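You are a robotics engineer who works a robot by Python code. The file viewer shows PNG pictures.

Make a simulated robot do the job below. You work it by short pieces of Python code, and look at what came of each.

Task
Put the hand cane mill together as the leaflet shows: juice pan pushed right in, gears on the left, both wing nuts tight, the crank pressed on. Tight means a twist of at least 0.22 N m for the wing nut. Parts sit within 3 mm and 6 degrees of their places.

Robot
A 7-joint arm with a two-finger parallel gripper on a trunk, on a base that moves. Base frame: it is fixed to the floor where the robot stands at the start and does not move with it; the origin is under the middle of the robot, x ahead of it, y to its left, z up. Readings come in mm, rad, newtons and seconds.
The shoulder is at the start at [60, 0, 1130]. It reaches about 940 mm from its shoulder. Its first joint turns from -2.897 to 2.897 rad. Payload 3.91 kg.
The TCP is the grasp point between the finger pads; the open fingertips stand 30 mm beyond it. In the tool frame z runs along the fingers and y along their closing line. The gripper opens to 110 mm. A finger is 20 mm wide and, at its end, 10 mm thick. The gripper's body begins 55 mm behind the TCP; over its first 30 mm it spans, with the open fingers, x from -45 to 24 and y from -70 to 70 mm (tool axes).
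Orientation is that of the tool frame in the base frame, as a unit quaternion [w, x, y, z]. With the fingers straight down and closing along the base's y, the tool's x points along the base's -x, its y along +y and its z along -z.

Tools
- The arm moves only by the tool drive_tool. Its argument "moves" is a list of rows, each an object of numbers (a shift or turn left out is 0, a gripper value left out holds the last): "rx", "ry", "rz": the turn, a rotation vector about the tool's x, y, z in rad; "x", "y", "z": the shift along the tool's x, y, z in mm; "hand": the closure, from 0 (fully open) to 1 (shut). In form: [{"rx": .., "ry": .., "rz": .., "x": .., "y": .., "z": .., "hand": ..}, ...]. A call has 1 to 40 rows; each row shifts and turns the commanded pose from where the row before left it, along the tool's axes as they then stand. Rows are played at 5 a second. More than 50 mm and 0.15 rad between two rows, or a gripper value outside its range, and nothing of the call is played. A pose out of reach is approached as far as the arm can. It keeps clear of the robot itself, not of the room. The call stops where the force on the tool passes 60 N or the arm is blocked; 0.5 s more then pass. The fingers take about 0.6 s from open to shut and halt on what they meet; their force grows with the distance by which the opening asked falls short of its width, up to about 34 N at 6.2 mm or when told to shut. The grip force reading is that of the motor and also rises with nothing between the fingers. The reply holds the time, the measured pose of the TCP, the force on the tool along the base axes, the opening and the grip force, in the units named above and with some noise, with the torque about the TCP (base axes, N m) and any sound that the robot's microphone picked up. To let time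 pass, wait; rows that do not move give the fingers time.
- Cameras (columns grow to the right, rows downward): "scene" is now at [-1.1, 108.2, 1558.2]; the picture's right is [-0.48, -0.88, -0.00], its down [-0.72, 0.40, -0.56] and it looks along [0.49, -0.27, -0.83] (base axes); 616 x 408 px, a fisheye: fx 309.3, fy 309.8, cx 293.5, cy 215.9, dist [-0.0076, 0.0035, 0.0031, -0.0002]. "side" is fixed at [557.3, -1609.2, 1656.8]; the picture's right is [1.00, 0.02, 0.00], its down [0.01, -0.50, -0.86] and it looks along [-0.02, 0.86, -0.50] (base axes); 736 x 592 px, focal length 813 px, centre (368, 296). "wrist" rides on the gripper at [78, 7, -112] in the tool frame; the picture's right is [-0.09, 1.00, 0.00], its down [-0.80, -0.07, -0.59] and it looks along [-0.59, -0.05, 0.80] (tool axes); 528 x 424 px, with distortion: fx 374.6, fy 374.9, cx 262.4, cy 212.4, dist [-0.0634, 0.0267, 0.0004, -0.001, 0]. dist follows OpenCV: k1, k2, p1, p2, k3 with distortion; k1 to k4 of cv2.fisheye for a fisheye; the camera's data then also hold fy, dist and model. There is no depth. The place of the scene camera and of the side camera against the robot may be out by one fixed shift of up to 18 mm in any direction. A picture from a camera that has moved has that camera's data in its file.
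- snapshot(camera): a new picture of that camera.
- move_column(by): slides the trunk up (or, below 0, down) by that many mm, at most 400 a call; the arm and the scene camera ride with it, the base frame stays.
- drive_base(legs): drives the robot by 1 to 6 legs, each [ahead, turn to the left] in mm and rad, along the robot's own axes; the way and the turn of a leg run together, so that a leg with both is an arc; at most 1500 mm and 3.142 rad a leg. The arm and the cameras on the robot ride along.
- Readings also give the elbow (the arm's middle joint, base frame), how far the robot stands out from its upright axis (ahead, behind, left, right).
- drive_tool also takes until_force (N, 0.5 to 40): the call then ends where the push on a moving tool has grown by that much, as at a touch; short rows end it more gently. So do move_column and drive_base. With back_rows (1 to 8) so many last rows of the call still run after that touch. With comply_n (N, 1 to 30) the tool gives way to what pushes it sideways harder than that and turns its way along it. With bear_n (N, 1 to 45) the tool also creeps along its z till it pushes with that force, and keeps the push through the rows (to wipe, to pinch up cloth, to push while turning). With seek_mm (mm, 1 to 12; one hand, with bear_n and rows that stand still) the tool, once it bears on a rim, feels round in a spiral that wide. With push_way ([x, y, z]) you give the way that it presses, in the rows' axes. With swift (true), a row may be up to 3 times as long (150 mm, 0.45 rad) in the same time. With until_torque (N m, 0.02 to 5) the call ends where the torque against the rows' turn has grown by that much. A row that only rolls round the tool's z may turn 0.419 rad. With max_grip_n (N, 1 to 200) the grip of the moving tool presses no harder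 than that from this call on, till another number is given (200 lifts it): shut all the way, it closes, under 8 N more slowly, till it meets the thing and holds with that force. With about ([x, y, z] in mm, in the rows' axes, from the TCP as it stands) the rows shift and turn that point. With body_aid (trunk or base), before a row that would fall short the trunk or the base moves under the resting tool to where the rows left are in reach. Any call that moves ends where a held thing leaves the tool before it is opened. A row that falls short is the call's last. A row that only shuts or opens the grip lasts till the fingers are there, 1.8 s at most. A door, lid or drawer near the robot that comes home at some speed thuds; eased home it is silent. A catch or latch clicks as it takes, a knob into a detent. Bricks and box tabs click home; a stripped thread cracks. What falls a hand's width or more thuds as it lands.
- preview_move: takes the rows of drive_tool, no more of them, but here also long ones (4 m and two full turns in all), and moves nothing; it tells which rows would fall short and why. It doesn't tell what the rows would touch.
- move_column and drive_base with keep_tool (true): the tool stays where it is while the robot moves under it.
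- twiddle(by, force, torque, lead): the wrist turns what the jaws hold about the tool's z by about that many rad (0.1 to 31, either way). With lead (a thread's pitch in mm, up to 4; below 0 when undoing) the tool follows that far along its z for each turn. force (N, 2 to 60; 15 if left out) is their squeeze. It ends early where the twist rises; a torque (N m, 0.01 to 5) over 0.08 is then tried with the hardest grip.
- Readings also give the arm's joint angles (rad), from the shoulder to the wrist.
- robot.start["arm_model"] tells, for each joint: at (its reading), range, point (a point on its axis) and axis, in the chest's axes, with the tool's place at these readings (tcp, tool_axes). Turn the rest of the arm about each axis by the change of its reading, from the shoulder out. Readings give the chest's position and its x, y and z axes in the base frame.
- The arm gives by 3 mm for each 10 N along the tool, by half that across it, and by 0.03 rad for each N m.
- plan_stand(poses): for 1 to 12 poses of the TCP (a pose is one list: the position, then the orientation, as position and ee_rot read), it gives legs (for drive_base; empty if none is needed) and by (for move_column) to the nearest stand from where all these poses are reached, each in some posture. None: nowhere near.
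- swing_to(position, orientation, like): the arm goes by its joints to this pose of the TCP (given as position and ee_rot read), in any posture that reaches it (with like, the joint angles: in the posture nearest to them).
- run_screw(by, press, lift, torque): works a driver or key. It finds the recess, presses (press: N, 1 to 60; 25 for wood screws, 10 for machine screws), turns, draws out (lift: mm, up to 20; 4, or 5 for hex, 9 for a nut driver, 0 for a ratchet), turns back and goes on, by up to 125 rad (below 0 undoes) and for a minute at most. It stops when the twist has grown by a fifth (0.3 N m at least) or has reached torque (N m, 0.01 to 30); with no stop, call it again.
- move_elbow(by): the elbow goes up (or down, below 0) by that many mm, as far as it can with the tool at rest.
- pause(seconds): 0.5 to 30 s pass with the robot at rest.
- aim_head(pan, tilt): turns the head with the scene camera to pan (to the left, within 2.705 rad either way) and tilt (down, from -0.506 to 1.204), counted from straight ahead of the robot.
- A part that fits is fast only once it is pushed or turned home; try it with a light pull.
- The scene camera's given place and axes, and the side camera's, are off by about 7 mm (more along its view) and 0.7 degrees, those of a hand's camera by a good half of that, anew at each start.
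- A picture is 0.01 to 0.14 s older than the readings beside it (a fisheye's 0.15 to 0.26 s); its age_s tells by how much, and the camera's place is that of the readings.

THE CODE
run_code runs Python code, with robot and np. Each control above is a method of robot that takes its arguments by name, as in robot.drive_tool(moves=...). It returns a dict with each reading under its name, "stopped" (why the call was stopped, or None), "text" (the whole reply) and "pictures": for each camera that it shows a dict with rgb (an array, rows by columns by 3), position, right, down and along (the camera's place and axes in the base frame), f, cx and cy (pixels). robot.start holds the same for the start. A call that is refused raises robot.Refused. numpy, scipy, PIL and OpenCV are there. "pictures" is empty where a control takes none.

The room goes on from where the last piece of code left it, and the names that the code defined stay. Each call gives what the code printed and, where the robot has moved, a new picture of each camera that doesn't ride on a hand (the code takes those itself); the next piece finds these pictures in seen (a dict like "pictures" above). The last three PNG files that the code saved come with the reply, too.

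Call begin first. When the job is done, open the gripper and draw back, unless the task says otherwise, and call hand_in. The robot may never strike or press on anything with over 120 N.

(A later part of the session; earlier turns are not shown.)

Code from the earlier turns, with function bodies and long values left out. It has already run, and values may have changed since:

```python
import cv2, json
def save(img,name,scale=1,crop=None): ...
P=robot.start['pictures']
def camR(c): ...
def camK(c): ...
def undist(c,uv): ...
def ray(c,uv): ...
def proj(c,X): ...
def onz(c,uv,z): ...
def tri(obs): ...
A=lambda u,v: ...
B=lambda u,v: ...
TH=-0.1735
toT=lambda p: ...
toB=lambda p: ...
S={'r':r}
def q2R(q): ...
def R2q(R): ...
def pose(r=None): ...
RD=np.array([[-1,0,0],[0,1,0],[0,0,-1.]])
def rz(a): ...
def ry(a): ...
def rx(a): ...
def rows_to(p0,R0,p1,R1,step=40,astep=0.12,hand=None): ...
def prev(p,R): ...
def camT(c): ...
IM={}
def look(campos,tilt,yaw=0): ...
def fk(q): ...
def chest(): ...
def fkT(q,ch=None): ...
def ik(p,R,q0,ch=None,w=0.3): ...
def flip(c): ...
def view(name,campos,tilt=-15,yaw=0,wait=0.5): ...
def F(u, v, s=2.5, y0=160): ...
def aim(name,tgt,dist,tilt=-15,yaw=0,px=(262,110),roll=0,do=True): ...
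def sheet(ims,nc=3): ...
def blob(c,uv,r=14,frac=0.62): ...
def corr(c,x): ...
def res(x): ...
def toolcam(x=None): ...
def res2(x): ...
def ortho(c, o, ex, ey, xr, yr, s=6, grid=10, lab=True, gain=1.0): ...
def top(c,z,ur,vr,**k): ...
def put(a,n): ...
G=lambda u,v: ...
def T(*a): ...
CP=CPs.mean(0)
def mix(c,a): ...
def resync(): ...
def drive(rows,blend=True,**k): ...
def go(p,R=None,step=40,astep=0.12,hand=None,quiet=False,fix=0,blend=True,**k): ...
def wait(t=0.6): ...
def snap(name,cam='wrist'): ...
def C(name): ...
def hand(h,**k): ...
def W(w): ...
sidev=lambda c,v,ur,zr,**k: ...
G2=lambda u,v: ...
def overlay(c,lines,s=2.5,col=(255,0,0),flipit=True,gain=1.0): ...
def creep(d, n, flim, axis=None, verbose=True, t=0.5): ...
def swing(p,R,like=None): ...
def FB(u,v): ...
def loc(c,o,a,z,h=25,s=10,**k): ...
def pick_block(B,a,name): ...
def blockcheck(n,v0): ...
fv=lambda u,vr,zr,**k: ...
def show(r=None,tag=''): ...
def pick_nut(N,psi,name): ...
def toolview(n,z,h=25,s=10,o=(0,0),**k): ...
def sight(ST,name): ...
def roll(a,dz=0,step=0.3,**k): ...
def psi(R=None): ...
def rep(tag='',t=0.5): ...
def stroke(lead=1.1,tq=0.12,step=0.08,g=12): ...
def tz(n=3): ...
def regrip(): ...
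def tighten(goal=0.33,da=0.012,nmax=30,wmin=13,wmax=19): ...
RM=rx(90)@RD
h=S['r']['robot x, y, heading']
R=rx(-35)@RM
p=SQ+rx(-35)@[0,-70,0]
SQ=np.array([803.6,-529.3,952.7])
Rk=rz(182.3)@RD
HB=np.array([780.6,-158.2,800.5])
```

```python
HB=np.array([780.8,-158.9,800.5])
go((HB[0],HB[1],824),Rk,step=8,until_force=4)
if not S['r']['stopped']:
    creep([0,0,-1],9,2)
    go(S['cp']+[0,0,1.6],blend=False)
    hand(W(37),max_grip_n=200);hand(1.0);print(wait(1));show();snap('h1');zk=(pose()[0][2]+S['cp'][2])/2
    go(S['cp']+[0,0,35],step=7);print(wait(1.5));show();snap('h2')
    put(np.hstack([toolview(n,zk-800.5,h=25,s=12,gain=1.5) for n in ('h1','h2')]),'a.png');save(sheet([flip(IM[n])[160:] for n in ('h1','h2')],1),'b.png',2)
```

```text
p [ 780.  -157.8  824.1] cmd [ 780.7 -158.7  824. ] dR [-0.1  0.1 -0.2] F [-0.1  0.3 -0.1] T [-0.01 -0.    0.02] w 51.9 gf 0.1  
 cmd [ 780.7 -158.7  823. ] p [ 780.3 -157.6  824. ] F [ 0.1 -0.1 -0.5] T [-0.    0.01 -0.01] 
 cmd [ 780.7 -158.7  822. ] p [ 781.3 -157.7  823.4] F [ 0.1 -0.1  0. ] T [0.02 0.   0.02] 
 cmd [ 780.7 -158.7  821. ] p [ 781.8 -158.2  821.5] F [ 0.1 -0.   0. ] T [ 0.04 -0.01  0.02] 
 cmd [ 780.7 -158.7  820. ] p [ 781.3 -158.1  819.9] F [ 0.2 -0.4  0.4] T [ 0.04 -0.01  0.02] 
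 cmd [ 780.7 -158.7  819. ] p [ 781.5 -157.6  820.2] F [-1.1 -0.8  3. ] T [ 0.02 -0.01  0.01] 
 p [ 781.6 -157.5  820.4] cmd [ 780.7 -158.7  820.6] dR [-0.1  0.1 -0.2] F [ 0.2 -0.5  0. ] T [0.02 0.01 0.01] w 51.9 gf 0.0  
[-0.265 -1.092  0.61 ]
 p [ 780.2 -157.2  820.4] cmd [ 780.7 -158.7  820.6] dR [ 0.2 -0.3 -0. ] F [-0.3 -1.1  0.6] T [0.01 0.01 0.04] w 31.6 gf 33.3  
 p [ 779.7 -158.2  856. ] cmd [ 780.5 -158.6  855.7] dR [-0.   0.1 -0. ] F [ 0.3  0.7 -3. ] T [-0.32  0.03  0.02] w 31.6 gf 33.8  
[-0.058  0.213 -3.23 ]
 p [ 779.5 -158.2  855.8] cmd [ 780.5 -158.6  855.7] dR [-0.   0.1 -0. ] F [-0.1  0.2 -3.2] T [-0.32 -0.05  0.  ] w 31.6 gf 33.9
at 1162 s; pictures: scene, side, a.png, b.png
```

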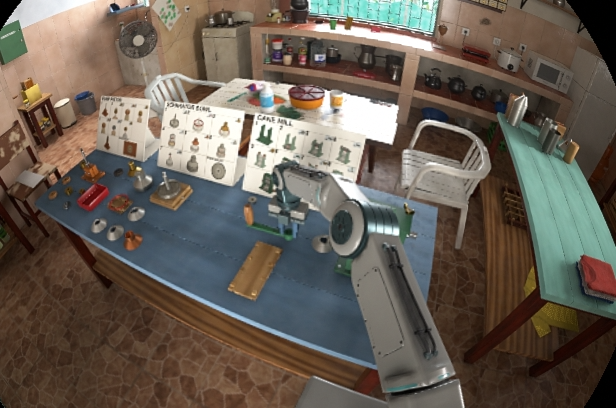

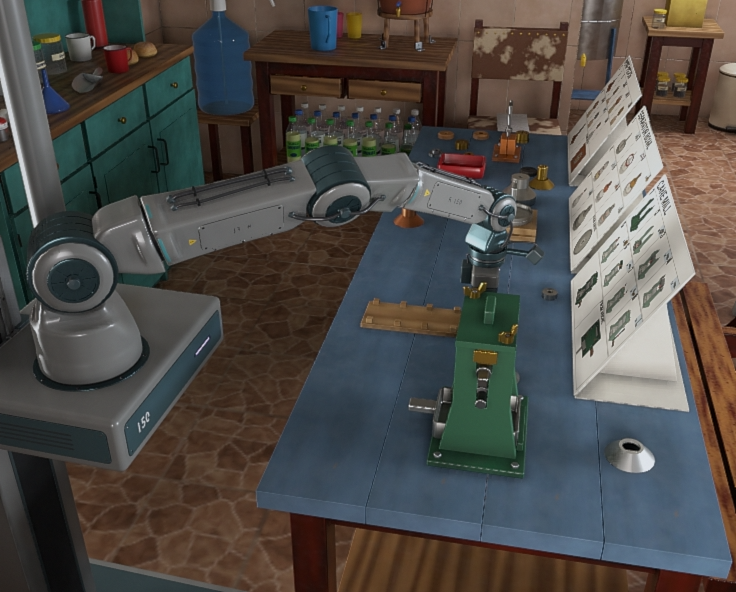

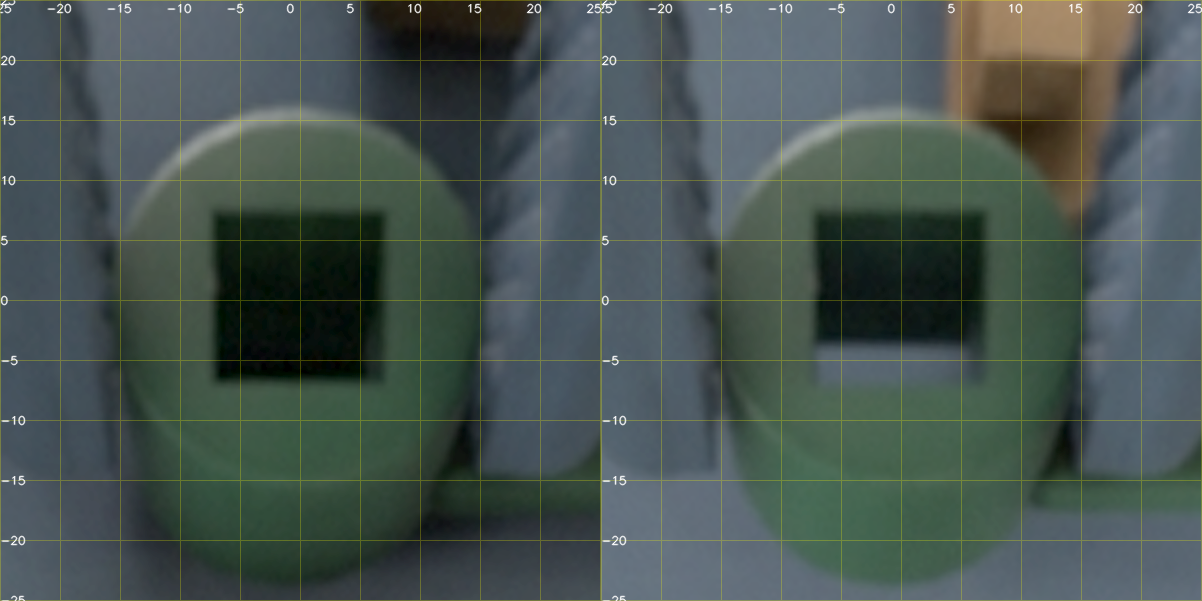

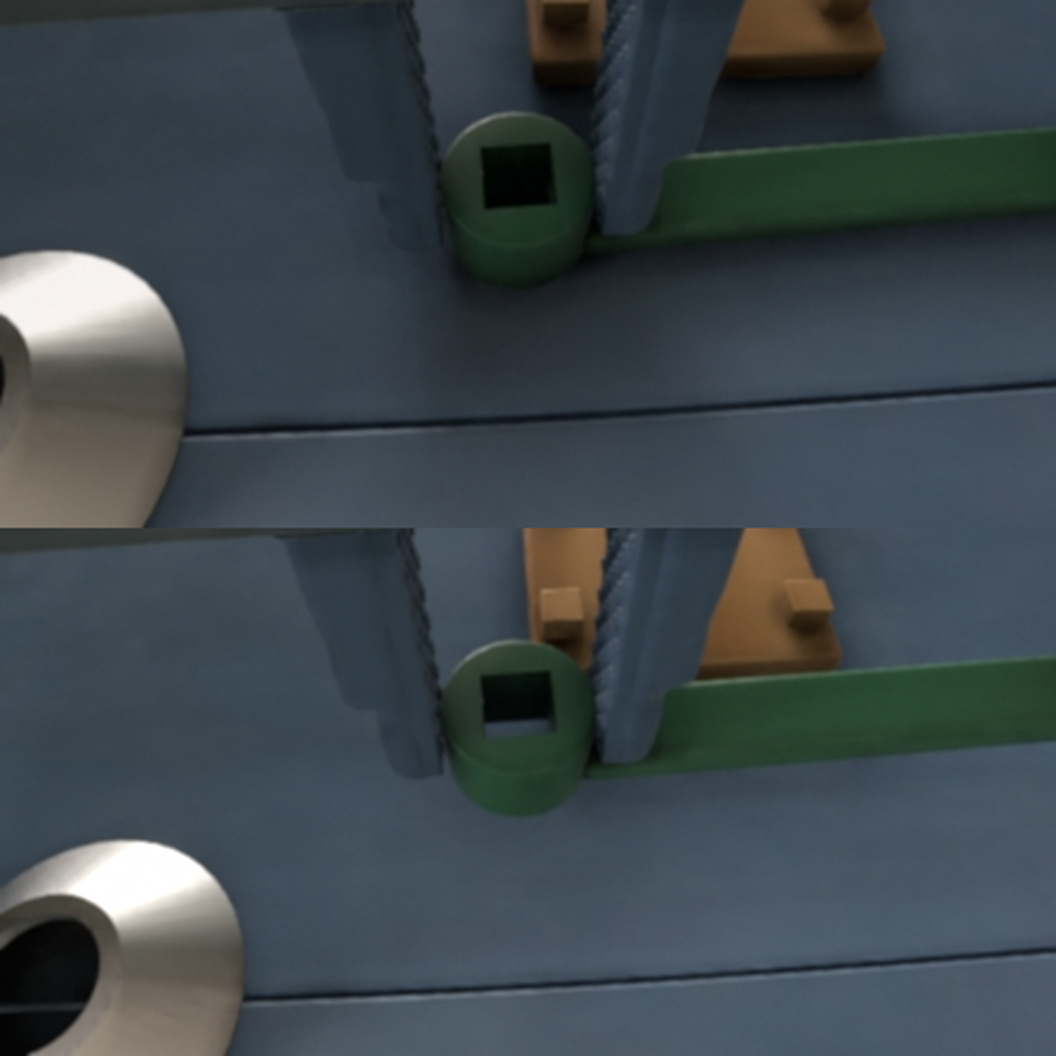

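```python
go((770,-165,1105),Rk,step=25,quiet=True);print(S['r']['grip_width'])
go((740,-400,1115),rz(90)@RD,step=25,astep=0.1,quiet=True)
go((780,-650,1100),RD,step=25,astep=0.1)
go((803.6,-650,1010),RM,step=25,astep=0.08);print(S['r']['joint angles'])
go((803.6,-605,952.7),RM,step=15,fix=2);print(wait(1));snap('h3');show()
def crankview(n):
    c=C(n);p=IM[n]['tool'][0]
    return np.hstack([ortho(c,(803.6,v,952.7),(1,0,0),(0,0,1),(-22,22),(-22,22),s=10,grid=5,gain=1.4) for v in (p[1]+20,p[1]+40.5,-529.3)])
put(crankview('h3'),'a.png');put(np.hstack([toolview(n,20,h=40,s=7,gain=1.5) for n in ('h1','h3')]),'b.png')
```

```text
31.6
 p [ 781.2 -652.5 1100. ] cmd [ 780.4 -650.8 1100. ] dR [ 0.1 -0.2  0.4] F [-0.7  0.1 -2.2] T [ 0.31  0.01 -0.03] w 31.6 gf 34.0  
 p [ 804.8 -649.8 1009.6] cmd [ 804.  -649.9 1009.9] dR [-0.2  0.1 -0. ] F [-0.2  0.4 -3.7] T [-0.06  0.03  0.  ] w 31.6 gf 34.5  
[0.567, 1.187, 0.349, 1.26, 1.005, 1.66, -0.801]
 p [ 804.8 -603.9  952.6] cmd [ 803.8 -604.8  952.7] dR [0.4 0.2 0. ] F [-0.5 -0.2 -2.4] T [-0.04 -0.03  0.  ] w 31.6 gf 34.0  
[ 0.062  0.224 -3.04 ]
 p [ 804.9 -603.9  952.6] cmd [ 803.8 -604.8  952.7] dR [ 0.4  0.1 -0. ] F [ 0.1  0.2 -3. ] T [-0.04 -0.01  0.02] w 31.6 gf 34.5
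at 1180 s; pictures: scene, side, a.png, b.png
```

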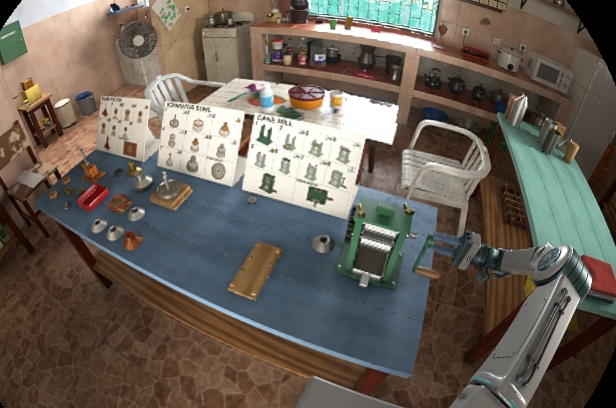

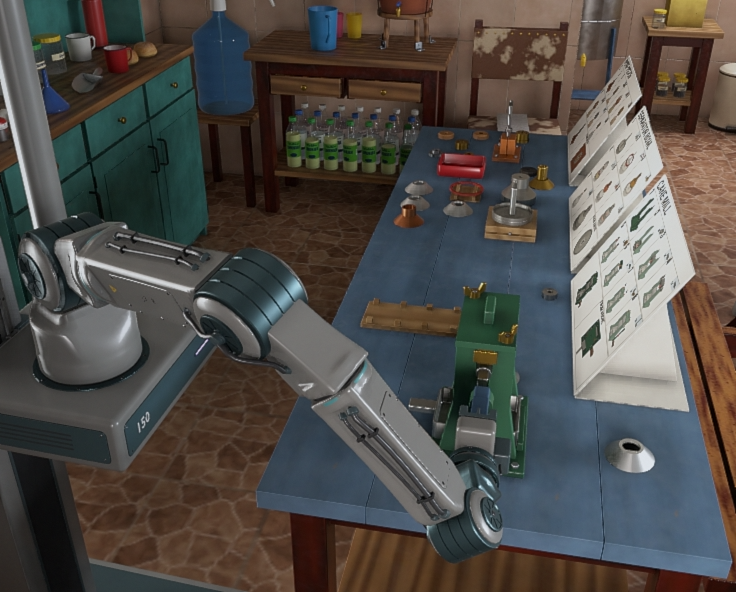

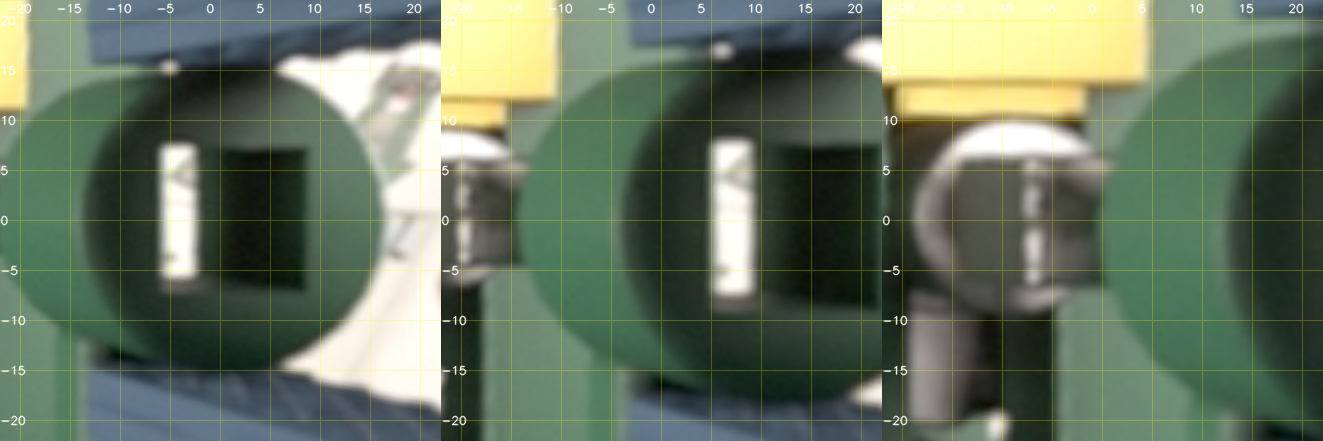

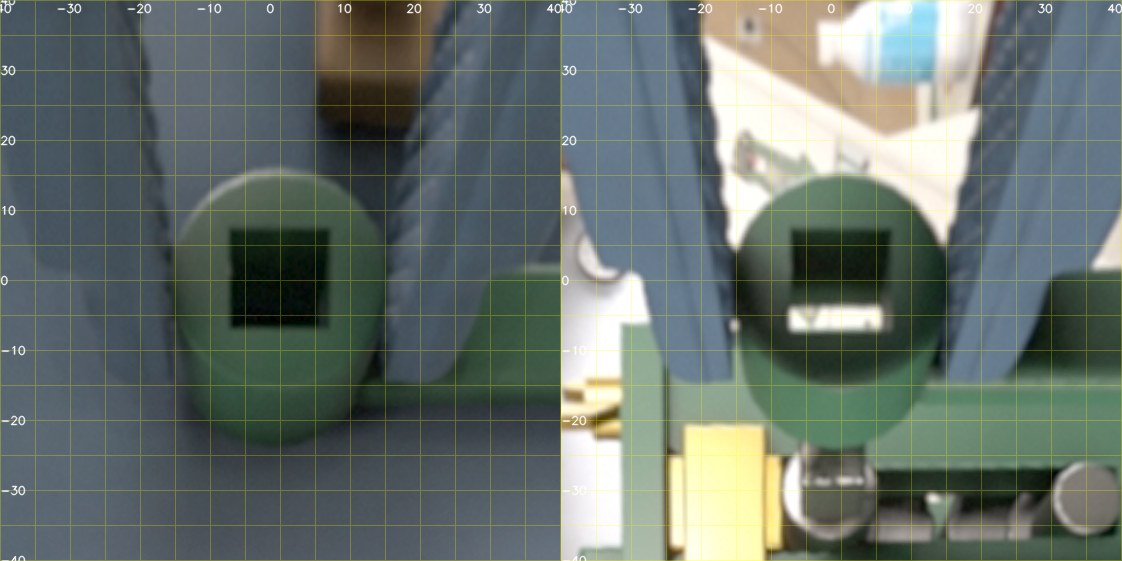

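```python
go((802.5,-580,952.4),step=6,blend=False,until_force=4);wait();snap('h4')
go((802.5,-573,952.4),step=2,blend=False,until_force=4)
def creep(d,n,flim,axis=None,t=0.5,f0=None,lat=12):
    d=np.array(d,float);e=d/np.linalg.norm(d) if axis is None else np.array(axis,float)
    if f0 is None: f0=wait(0.8)
    for i in range(n):
        r=go(S['cp']+d,quiet=True,blend=False);snd=[l for l in r['text'].split('\n') if any(k in l.lower() for k in ('sound','heard','click','microphone'))];st=r['stopped']
        f=wait(t);snd+=[l for l in S['r']['text'].split('\n') if any(k in l.lower() for k in ('sound','heard','click','microphone'))]
        print(' cmd',S['cp'].round(1),'p',pose()[0].round(1),'F',f.round(1),'T',toT(S['r']['wrist_torque']).round(2),'w',S['r']['grip_width'],snd or '',st or '')
        df=f-f0
        if -df@e>flim or np.linalg.norm(df-(df@e)*e)>lat or st or snd: return True
    return False
Fk=wait(1)
if not S['r']['stopped']: creep([0,1.5,0],18,6,f0=Fk)
snap('h5');put(np.vstack([crankview('h4'),crankview('h5')]),'a.png')
```

```text
p [ 803.6 -579.2  953.1] cmd [ 802.5 -580.   952.4] dR [ 0.4  0.1 -0. ] F [-0.8  0.4 -2.5] T [-0.05 -0.01 -0.04] w 31.6 gf 34.5  
 p [ 802.1 -572.9  952.8] cmd [ 802.5 -573.   952.4] dR [0.4 0.2 0. ] F [ 0.2  0.  -3.2] T [-0.04 -0.01 -0.02] w 31.6 gf 33.7  
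 cmd [ 802.5 -571.5  952.4] p [ 803.6 -571.4  952.4] F [ 0.1 -0.3 -3.1] T [-0.01 -0.04 -0.04] w 31.6  
 cmd [ 802.5 -570.   952.4] p [ 804.1 -569.4  951.9] F [-0.5 -0.3 -3.1] T [-0.08 -0.03  0.03] w 31.6  
 cmd [ 802.5 -568.5  952.4] p [ 801.7 -567.   951. ] F [-0.8 -1.9 -3.2] T [-0.04 -0.04  0.03] w 31.6  
 cmd [ 802.5 -567.   952.4] p [ 801.5 -566.7  951.1] F [-2.5 -3.2 -3.3] T [-0.02 -0.01  0.11] w 31.6  
 cmd [ 802.5 -565.5  952.4] p [ 803.6 -565.5  952.8] F [-1.1 -0.5 -1.5] T [ 0.01 -0.02  0.06] w 31.6  
 cmd [ 802.5 -564.   952.4] p [ 802.5 -563.2  951.9] F [-2.  -1.2 -2.8] T [-0.04 -0.01  0.11] w 31.6  
 cmd [ 802.5 -562.5  952.4] p [ 803.  -562.3  953.3] F [-2.7 -1.9 -0.7] T [ 0.1  -0.02  0.07] w 31.6  
 cmd [ 802.5 -561.   952.4] p [ 802.9 -559.5  952.6] F [-1.6 -0.5 -3.3] T [-0.05  0.    0.08] w 31.6  
 cmd [ 802.5 -559.5  952.4] p [ 802.7 -558.8  953.1] F [-2.7 -1.1 -3.1] T [-0.03  0.    0.09] w 31.6  
 cmd [ 802.5 -558.   952.4] p [ 801.8 -558.   953.8] F [-2.6 -0.7 -3.4] T [-0.06  0.02  0.05] w 31.6  
 cmd [ 802.5 -556.5  952.4] p [ 802.8 -557.6  952.7] F [-2.8 -1.  -3. ] T [-0.03  0.02  0.09] w 31.6  
 cmd [ 802.5 -555.   952.4] p [ 803.  -555.5  952.3] F [-2.8 -1.4 -1.6] T [ 0.01 -0.05  0.07] w 31.6  
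 cmd [ 802.5 -553.5  952.4] p [ 802.9 -553.1  954. ] F [-0.9 -0.3 -3.2] T [-0.07 -0.02  0.07] w 31.6  
 cmd [ 802.5 -552.   952.4] p [ 802.9 -553.1  954. ] F [-1.8  0.  -3.4] T [-0.05 -0.03  0.04] w 31.6  
 cmd [ 802.5 -550.5  952.4] p [ 801.8 -551.1  952.3] F [-1.3 -0.3 -3.5] T [-0.08 -0.03  0.09] w 31.6  
 cmd [ 802.5 -549.   952.4] p [ 802.5 -550.2  953.8] F [-2.6 -1.2 -2.4] T [-0.05 -0.03  0.09] w 31.6  
 cmd [ 802.5 -547.5  952.4] p [ 802.4 -548.7  953.3] F [-1.7 -1.4 -2.9] T [-0.05  0.02  0.11] w 31.6  
 cmd [ 802.5 -546.   952.4] p [ 802.4 -548.7  953.2] F [-1.5 -4.2 -1. ] T [0.02 0.04 0.09] w 31.6
at 1202 s; pictures: scene, side, a.png
```

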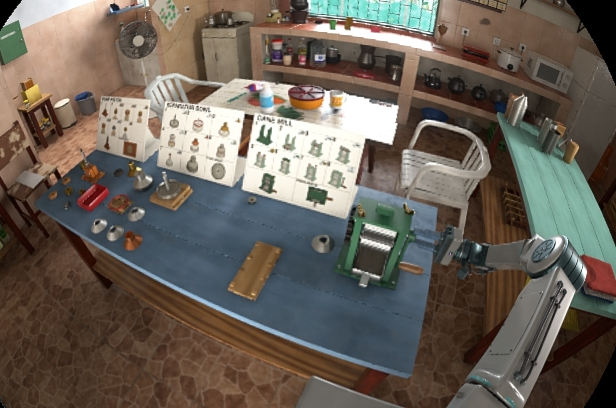

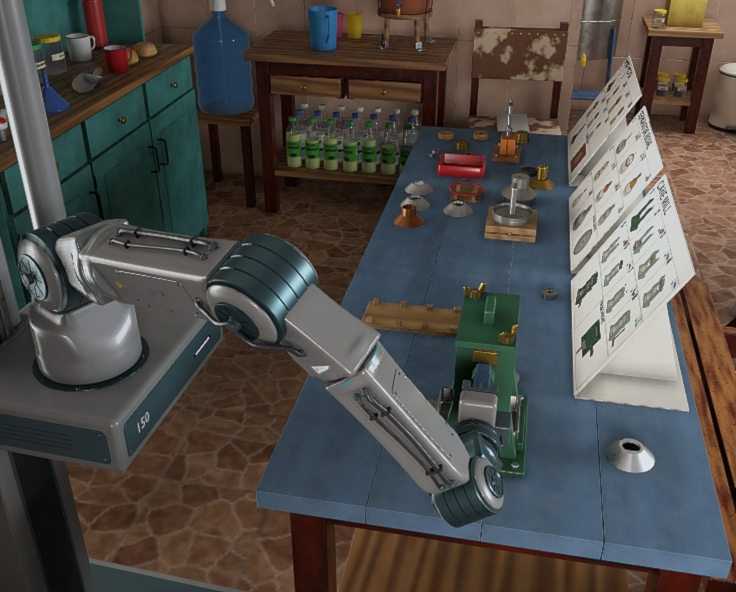

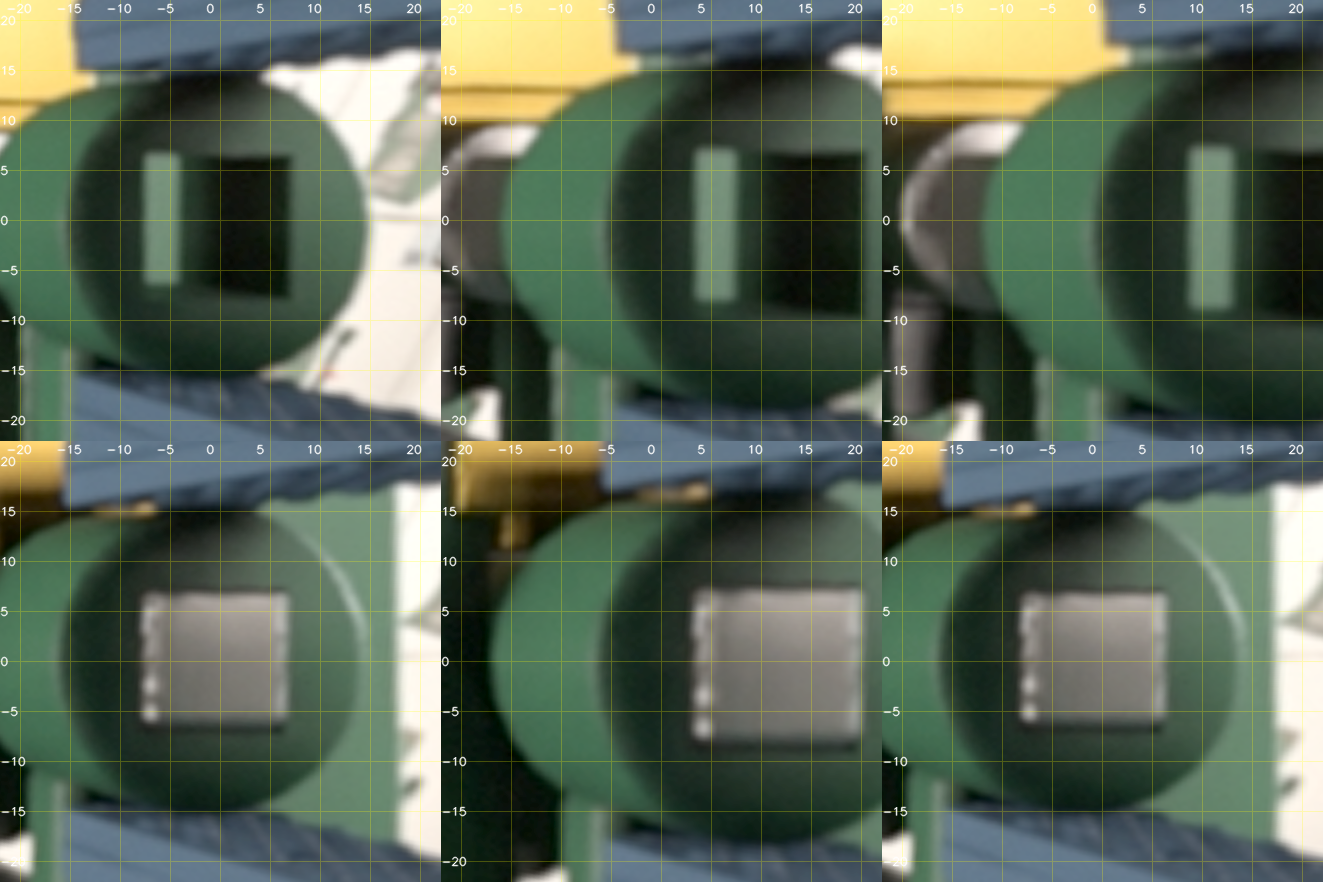

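```python
go(S['cp']+[-0.4,0,0.2],blend=False,quiet=True)
creep([0,1.0,0],14,24,f0=Fk)
snap('h6');put(np.hstack([toolview(n,20,h=30,s=10,gain=1.5) for n in ('h5','h6')]),'b.png');print(S['r']['text'])
```

```text
cmd [ 802.1 -545.   952.6] p [ 802.6 -549.5  954.5] F [-2.2 -7.  -0.2] T [-0.19 -0.03  0.14] w 31.6 ['heard: snap'] 
time: 1203.8
position: [695.7, -679.8, 954.5]
ee_rot: [0.06, 0.061, 0.704, 0.705]
force: [-3.0, -7.1, 0.2]
mean force: [-3.37, -6.56, -0.15]
wrist_torque: [-0.19, 0.0, 0.14]
grip_width: 31.6
gripper_force: 34.0
joint angles: [0.45, 1.248, 0.38, 1.372, 1.066, 1.478, -0.93]
elbow: [426.8, -856.1, 1214.2]
trunk travel left (down, up): [-573.0, 37.0]
robot x, y, heading: [68.2, -620.4, -0.222]
stands out: [690.0, 253.0, 273.0, 258.0]
chest position: [68.3, -621.7, 1126.8]
chest axes: [[0.9757, -0.2191, 0.0001], [0.2191, 0.9757, 0.0007], [-0.0003, -0.0007, 1.0]]
head pan, tilt: [0.449, 0.799]
stops so far: 1, the hardest at 61 N
at 1204 s; pictures: scene, side, b.png
```

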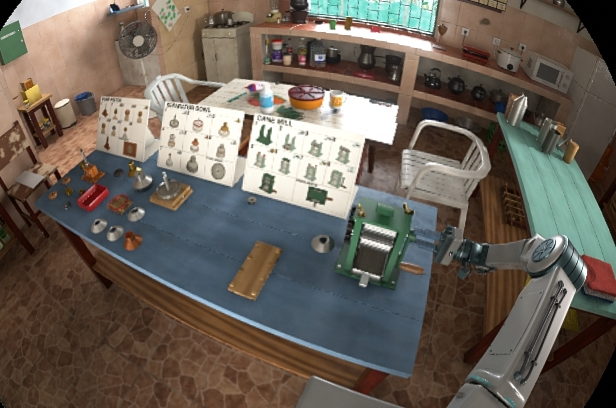

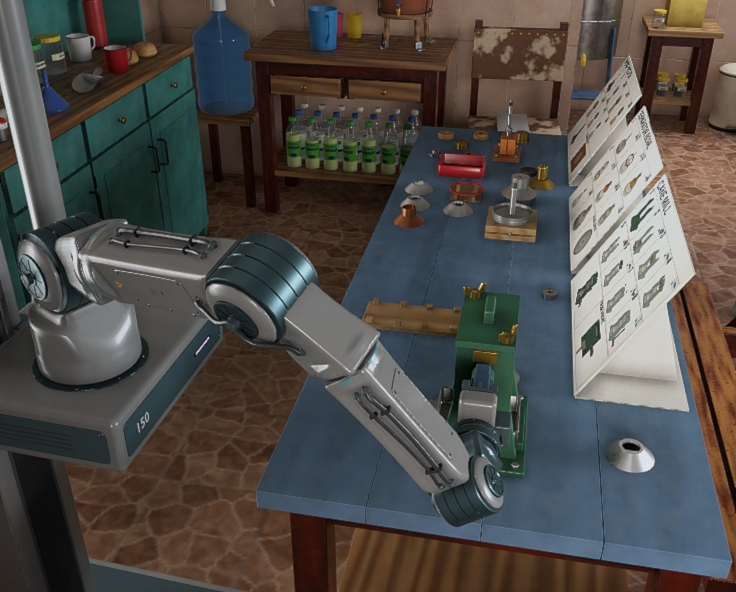

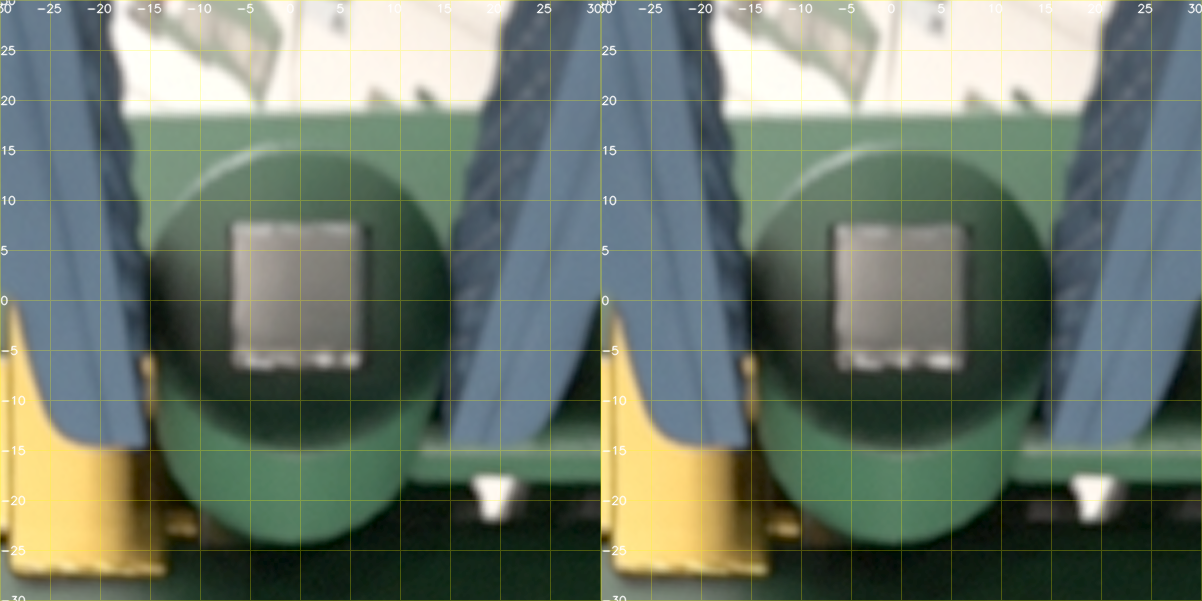

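```python
creep([0,-1.0,0],7,4.5,f0=Fk)
snap('h7')
go(S['cp']+[0,1.8,0],blend=False);print(wait(1))
put(np.hstack([toolview(n,20,h=30,s=10,gain=1.5) for n in ('h6','h7')]),'b.png')
```

```text
cmd [ 802.1 -546.   952.6] p [ 802.6 -549.5  954.5] F [-4.1 -6.7 -0.9] T [-0.13  0.05 -0.01] w 31.6  
 cmd [ 802.1 -547.   952.6] p [ 802.6 -549.5  954.5] F [-2.4 -4.7 -0.6] T [-0.03 -0.1  -0.07] w 31.6  
 cmd [ 802.1 -548.   952.6] p [ 802.6 -549.5  954.5] F [-2.6 -4.1 -1. ] T [-0.33  0.04  0.1 ] w 31.6  
 cmd [ 802.1 -549.   952.6] p [ 802.6 -549.5  954.5] F [-0.2 -2.1  0.1] T [-0.09 -0.1   0.11] w 31.6  
 cmd [ 802.1 -550.   952.6] p [ 802.6 -549.5  954.4] F [ 0.3 -0.3  0.8] T [-0.15  0.    0.12] w 31.6  
 cmd [ 802.1 -551.   952.6] p [ 802.6 -549.5  954.4] F [1.4 2.1 1.3] T [ 0.02 -0.07 -0.09] w 31.6  
 cmd [ 802.1 -552.   952.6] p [ 802.6 -549.5  954.4] F [0.6 3.8 1. ] T [-0.1  -0.03 -0.17] w 31.6  
 p [ 802.6 -549.5  954.4] cmd [ 802.1 -550.2  952.6] dR [ 0.1  0.2 -0.1] F [0.2 0.3 0.7] T [-0.15  0.04  0.15] w 31.6 gf 33.6  
[-0.031  1.396  1.2  ]
at 1211 s; pictures: scene, side, b.png
```

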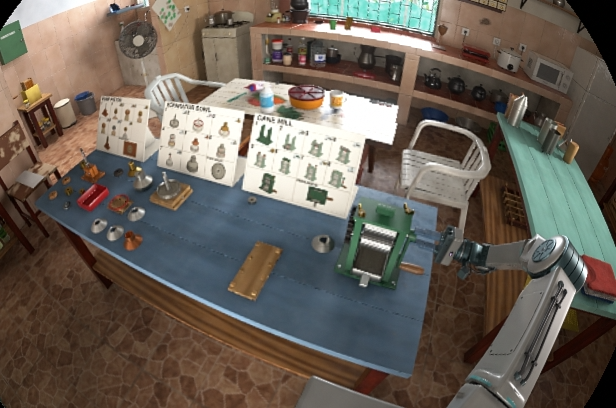

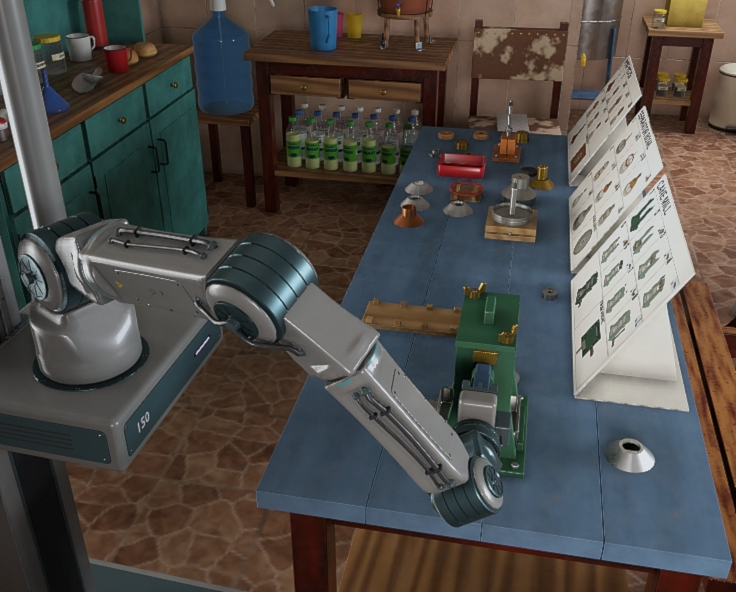

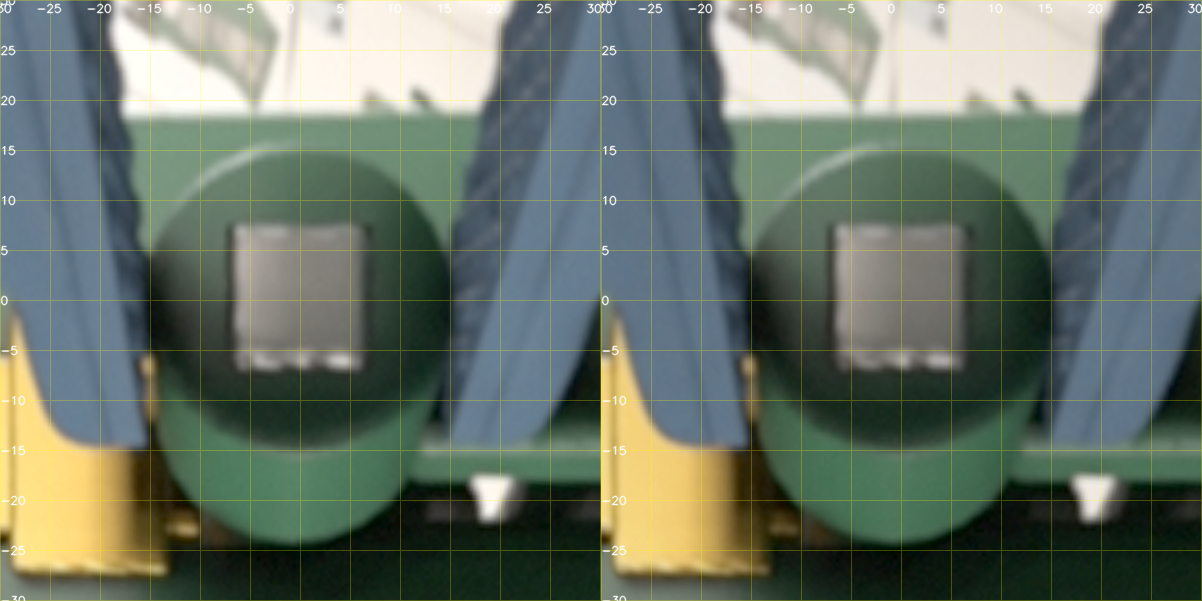

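```python
hand(W(36));go(S['cp']+[0,-3,0],blend=False,quiet=True);hand(W(56));wait();show();resync()
go((802.6,-630,953),step=10,until_force=5);hand(0)
R=rz(18)@RM;p=np.array([803,-529,900.])+[0,-330,0]-R@CP;print(p,ik(p,R,S['r']['joint angles']))
go((803,-700,930),RM,quiet=True);wait();snap('f0')
go((760,-680,1090),rx(30)@RD,quiet=True);go((660,-520,1130),RD,quiet=True)
aim('f1',(803,-450,900),400,40,0,px=(262,120));show();print(S['r']['joint angles'])
save(np.rot90(flip(IM['f0'])[160:],-1).copy(),'a.png',1.8);save(flip(IM['f1'])[160:],'b.png',2.5)
```

```text
p [ 802.6 -554.1  952.5] cmd [ 802.1 -553.2  952.6] dR [0.2 0.3 0.1] F [ 0.2 -0.  -0.2] T [0.04 0.03 0.  ] w 56.2 gf 0.1  
 p [ 802.5 -629.2  952.5] cmd [ 802.5 -629.6  952.8] dR [-0.2 -0.3  0. ] F [-0.1  0.6  0. ] T [ 0.    0.   -0.02] w 56.2 gf 0.0  
[ 843.121 -729.436  893.001] (array([ 0.598,  1.816,  1.24 ,  0.391, -0.001,  2.007, -0.41 ]), np.float64(45.73955821166437))
 p [ 582.2 -445.2 1052.8] cmd [ 581.8 -445.1 1052.4] dR [0.2 1.5 0.2] F [-0.3  0.3 -0. ] T [0.01 0.   0.03] w 110.1 gf 0.0  
[-0.7, 0.087, -0.033, 2.56, -1.787, 0.372, 2.313]
at 1226 s; pictures: scene, side, a.png, b.png
```

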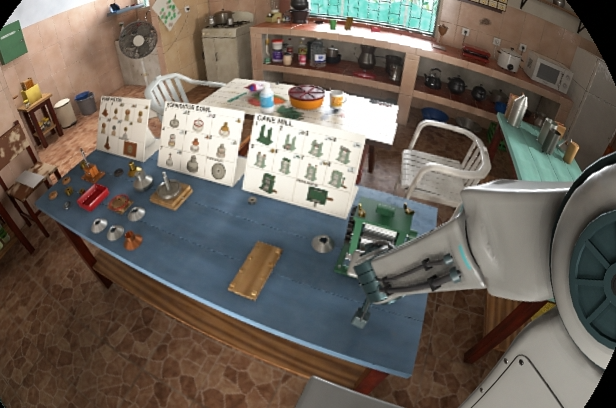

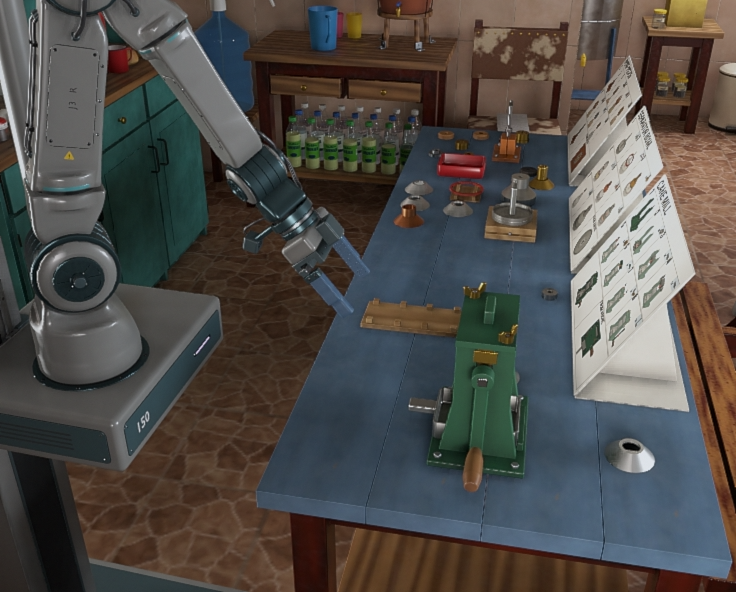

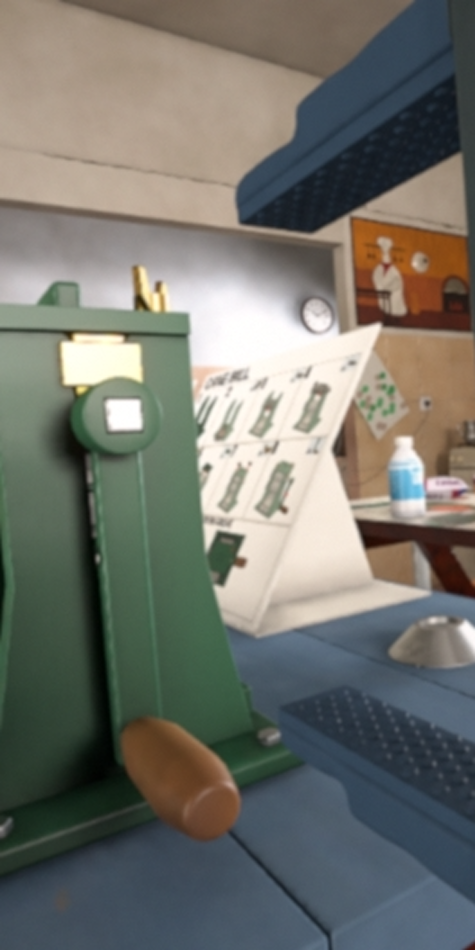

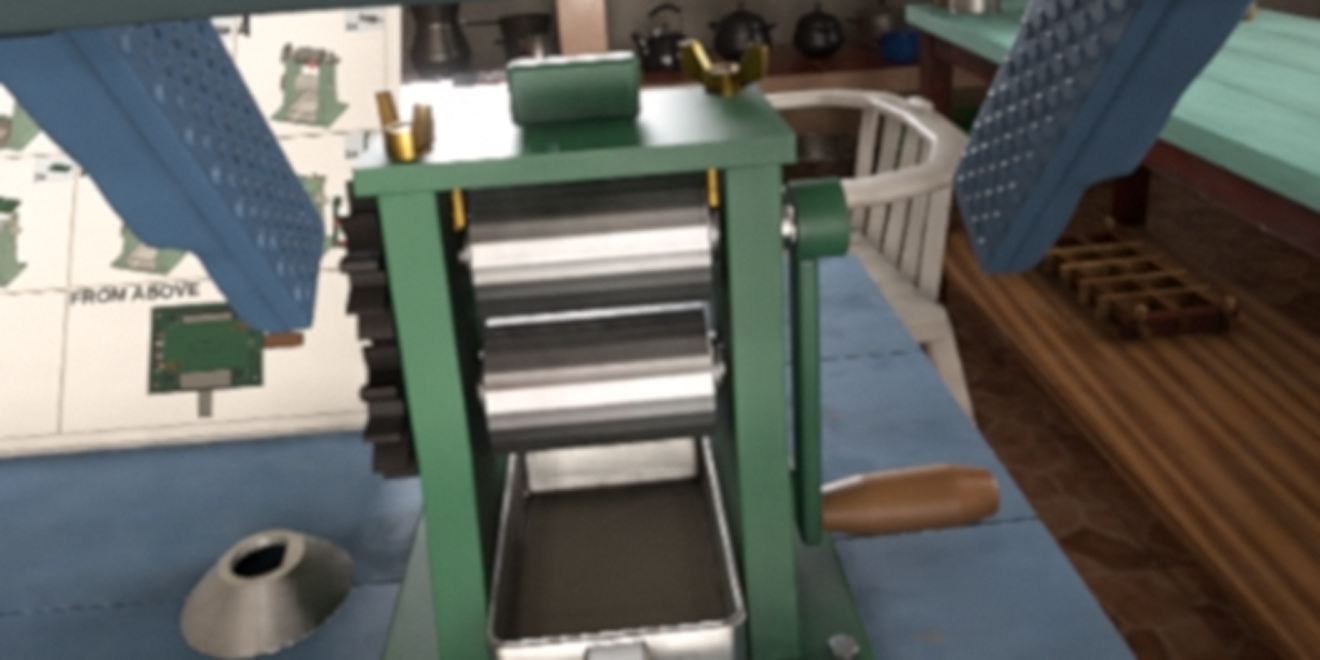

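```python
go((640,-470,1150),ry(-10)@RD,quiet=True)
aim('f2',(780,-427,815),400,8,0,px=(262,110));show()
put(top(C('f2'),823.5,(675,880),(-560,-330),s=4,gain=1.4),'a.png')
go((600,-600,1200),RD);wait(3);show()
c=robot.snapshot(camera='side')['pictures']['side']['rgb'];a=P['side']['rgb']
d=np.abs(cv2.GaussianBlur(c,(5,5),0).astype(int)-cv2.GaussianBlur(a,(5,5),0)).max(2).clip(0,63).astype(np.uint8)*4
save(np.hstack([c[50:520,300:720],np.dstack([d]*3)[50:520,300:720]]),'b.png',1.6)
```

```text
p [ 677.3 -420.6 1063.1] cmd [ 678.  -420.9 1064.9] dR [ 0.1 -0.3 -0.3] F [-0.2  0.3 -0.1] T [ 0.03  0.02 -0.03] w 110.1 gf 0.0  
 p [ 598.9 -599.5 1199. ] cmd [ 599.6 -599.8 1199.7] dR [ 0.  -0.1  0.1] F [-0.   0.2  0.4] T [ 0.   -0.01  0.02] w 110.1 gf 0.0  
 p [ 598.6 -599.7 1199. ] cmd [ 599.6 -599.8 1199.7] dR [-0.1 -0.1  0.1] F [ 0.   0.1 -0.1] T [-0.01 -0.03 -0.02] w 110.1 gf 0.2
at 1234 s; pictures: scene, side, a.png, b.png
```

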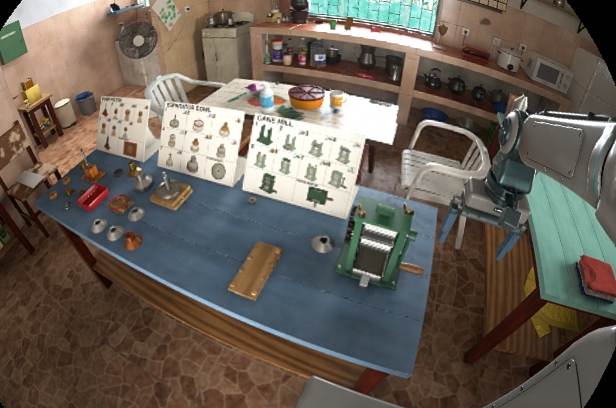

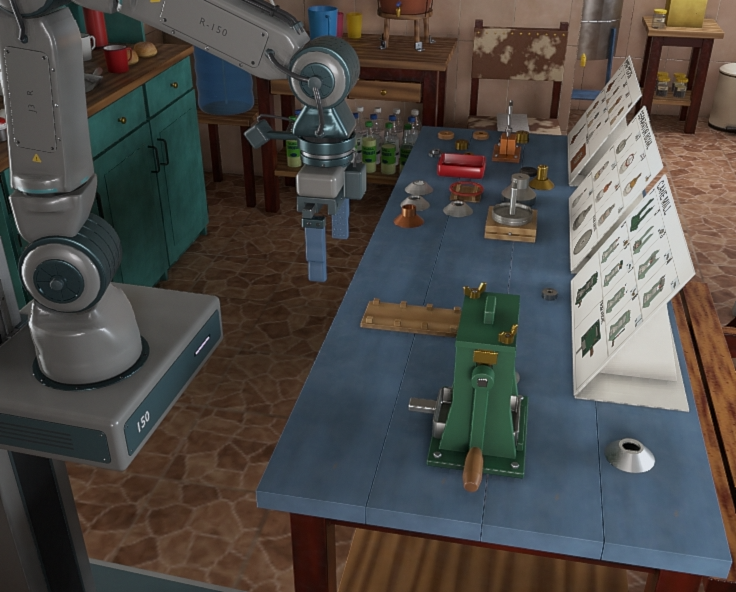

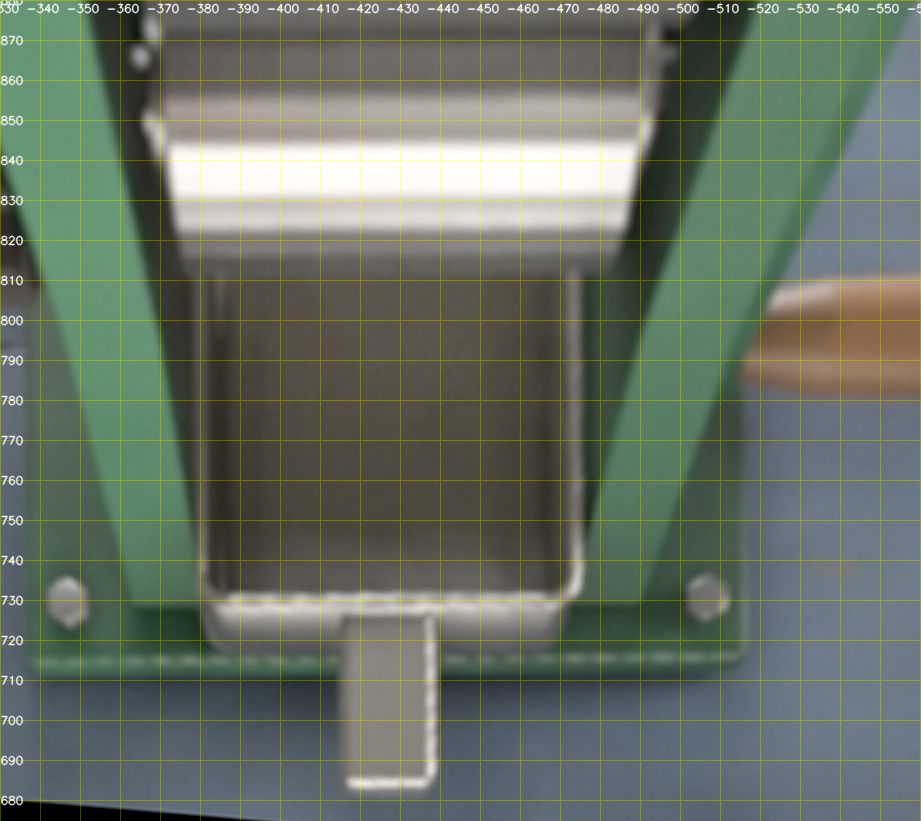

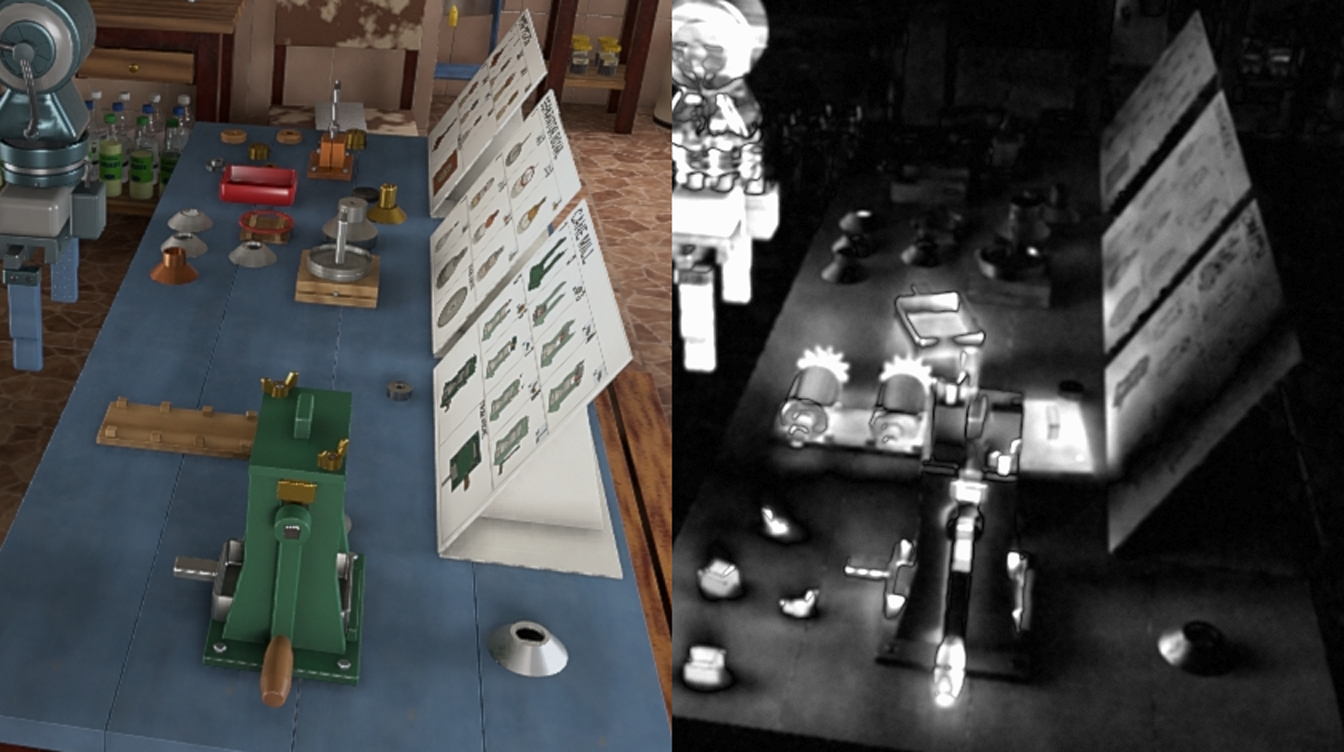

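Request:
hand_in()

```text
Handed in.
```

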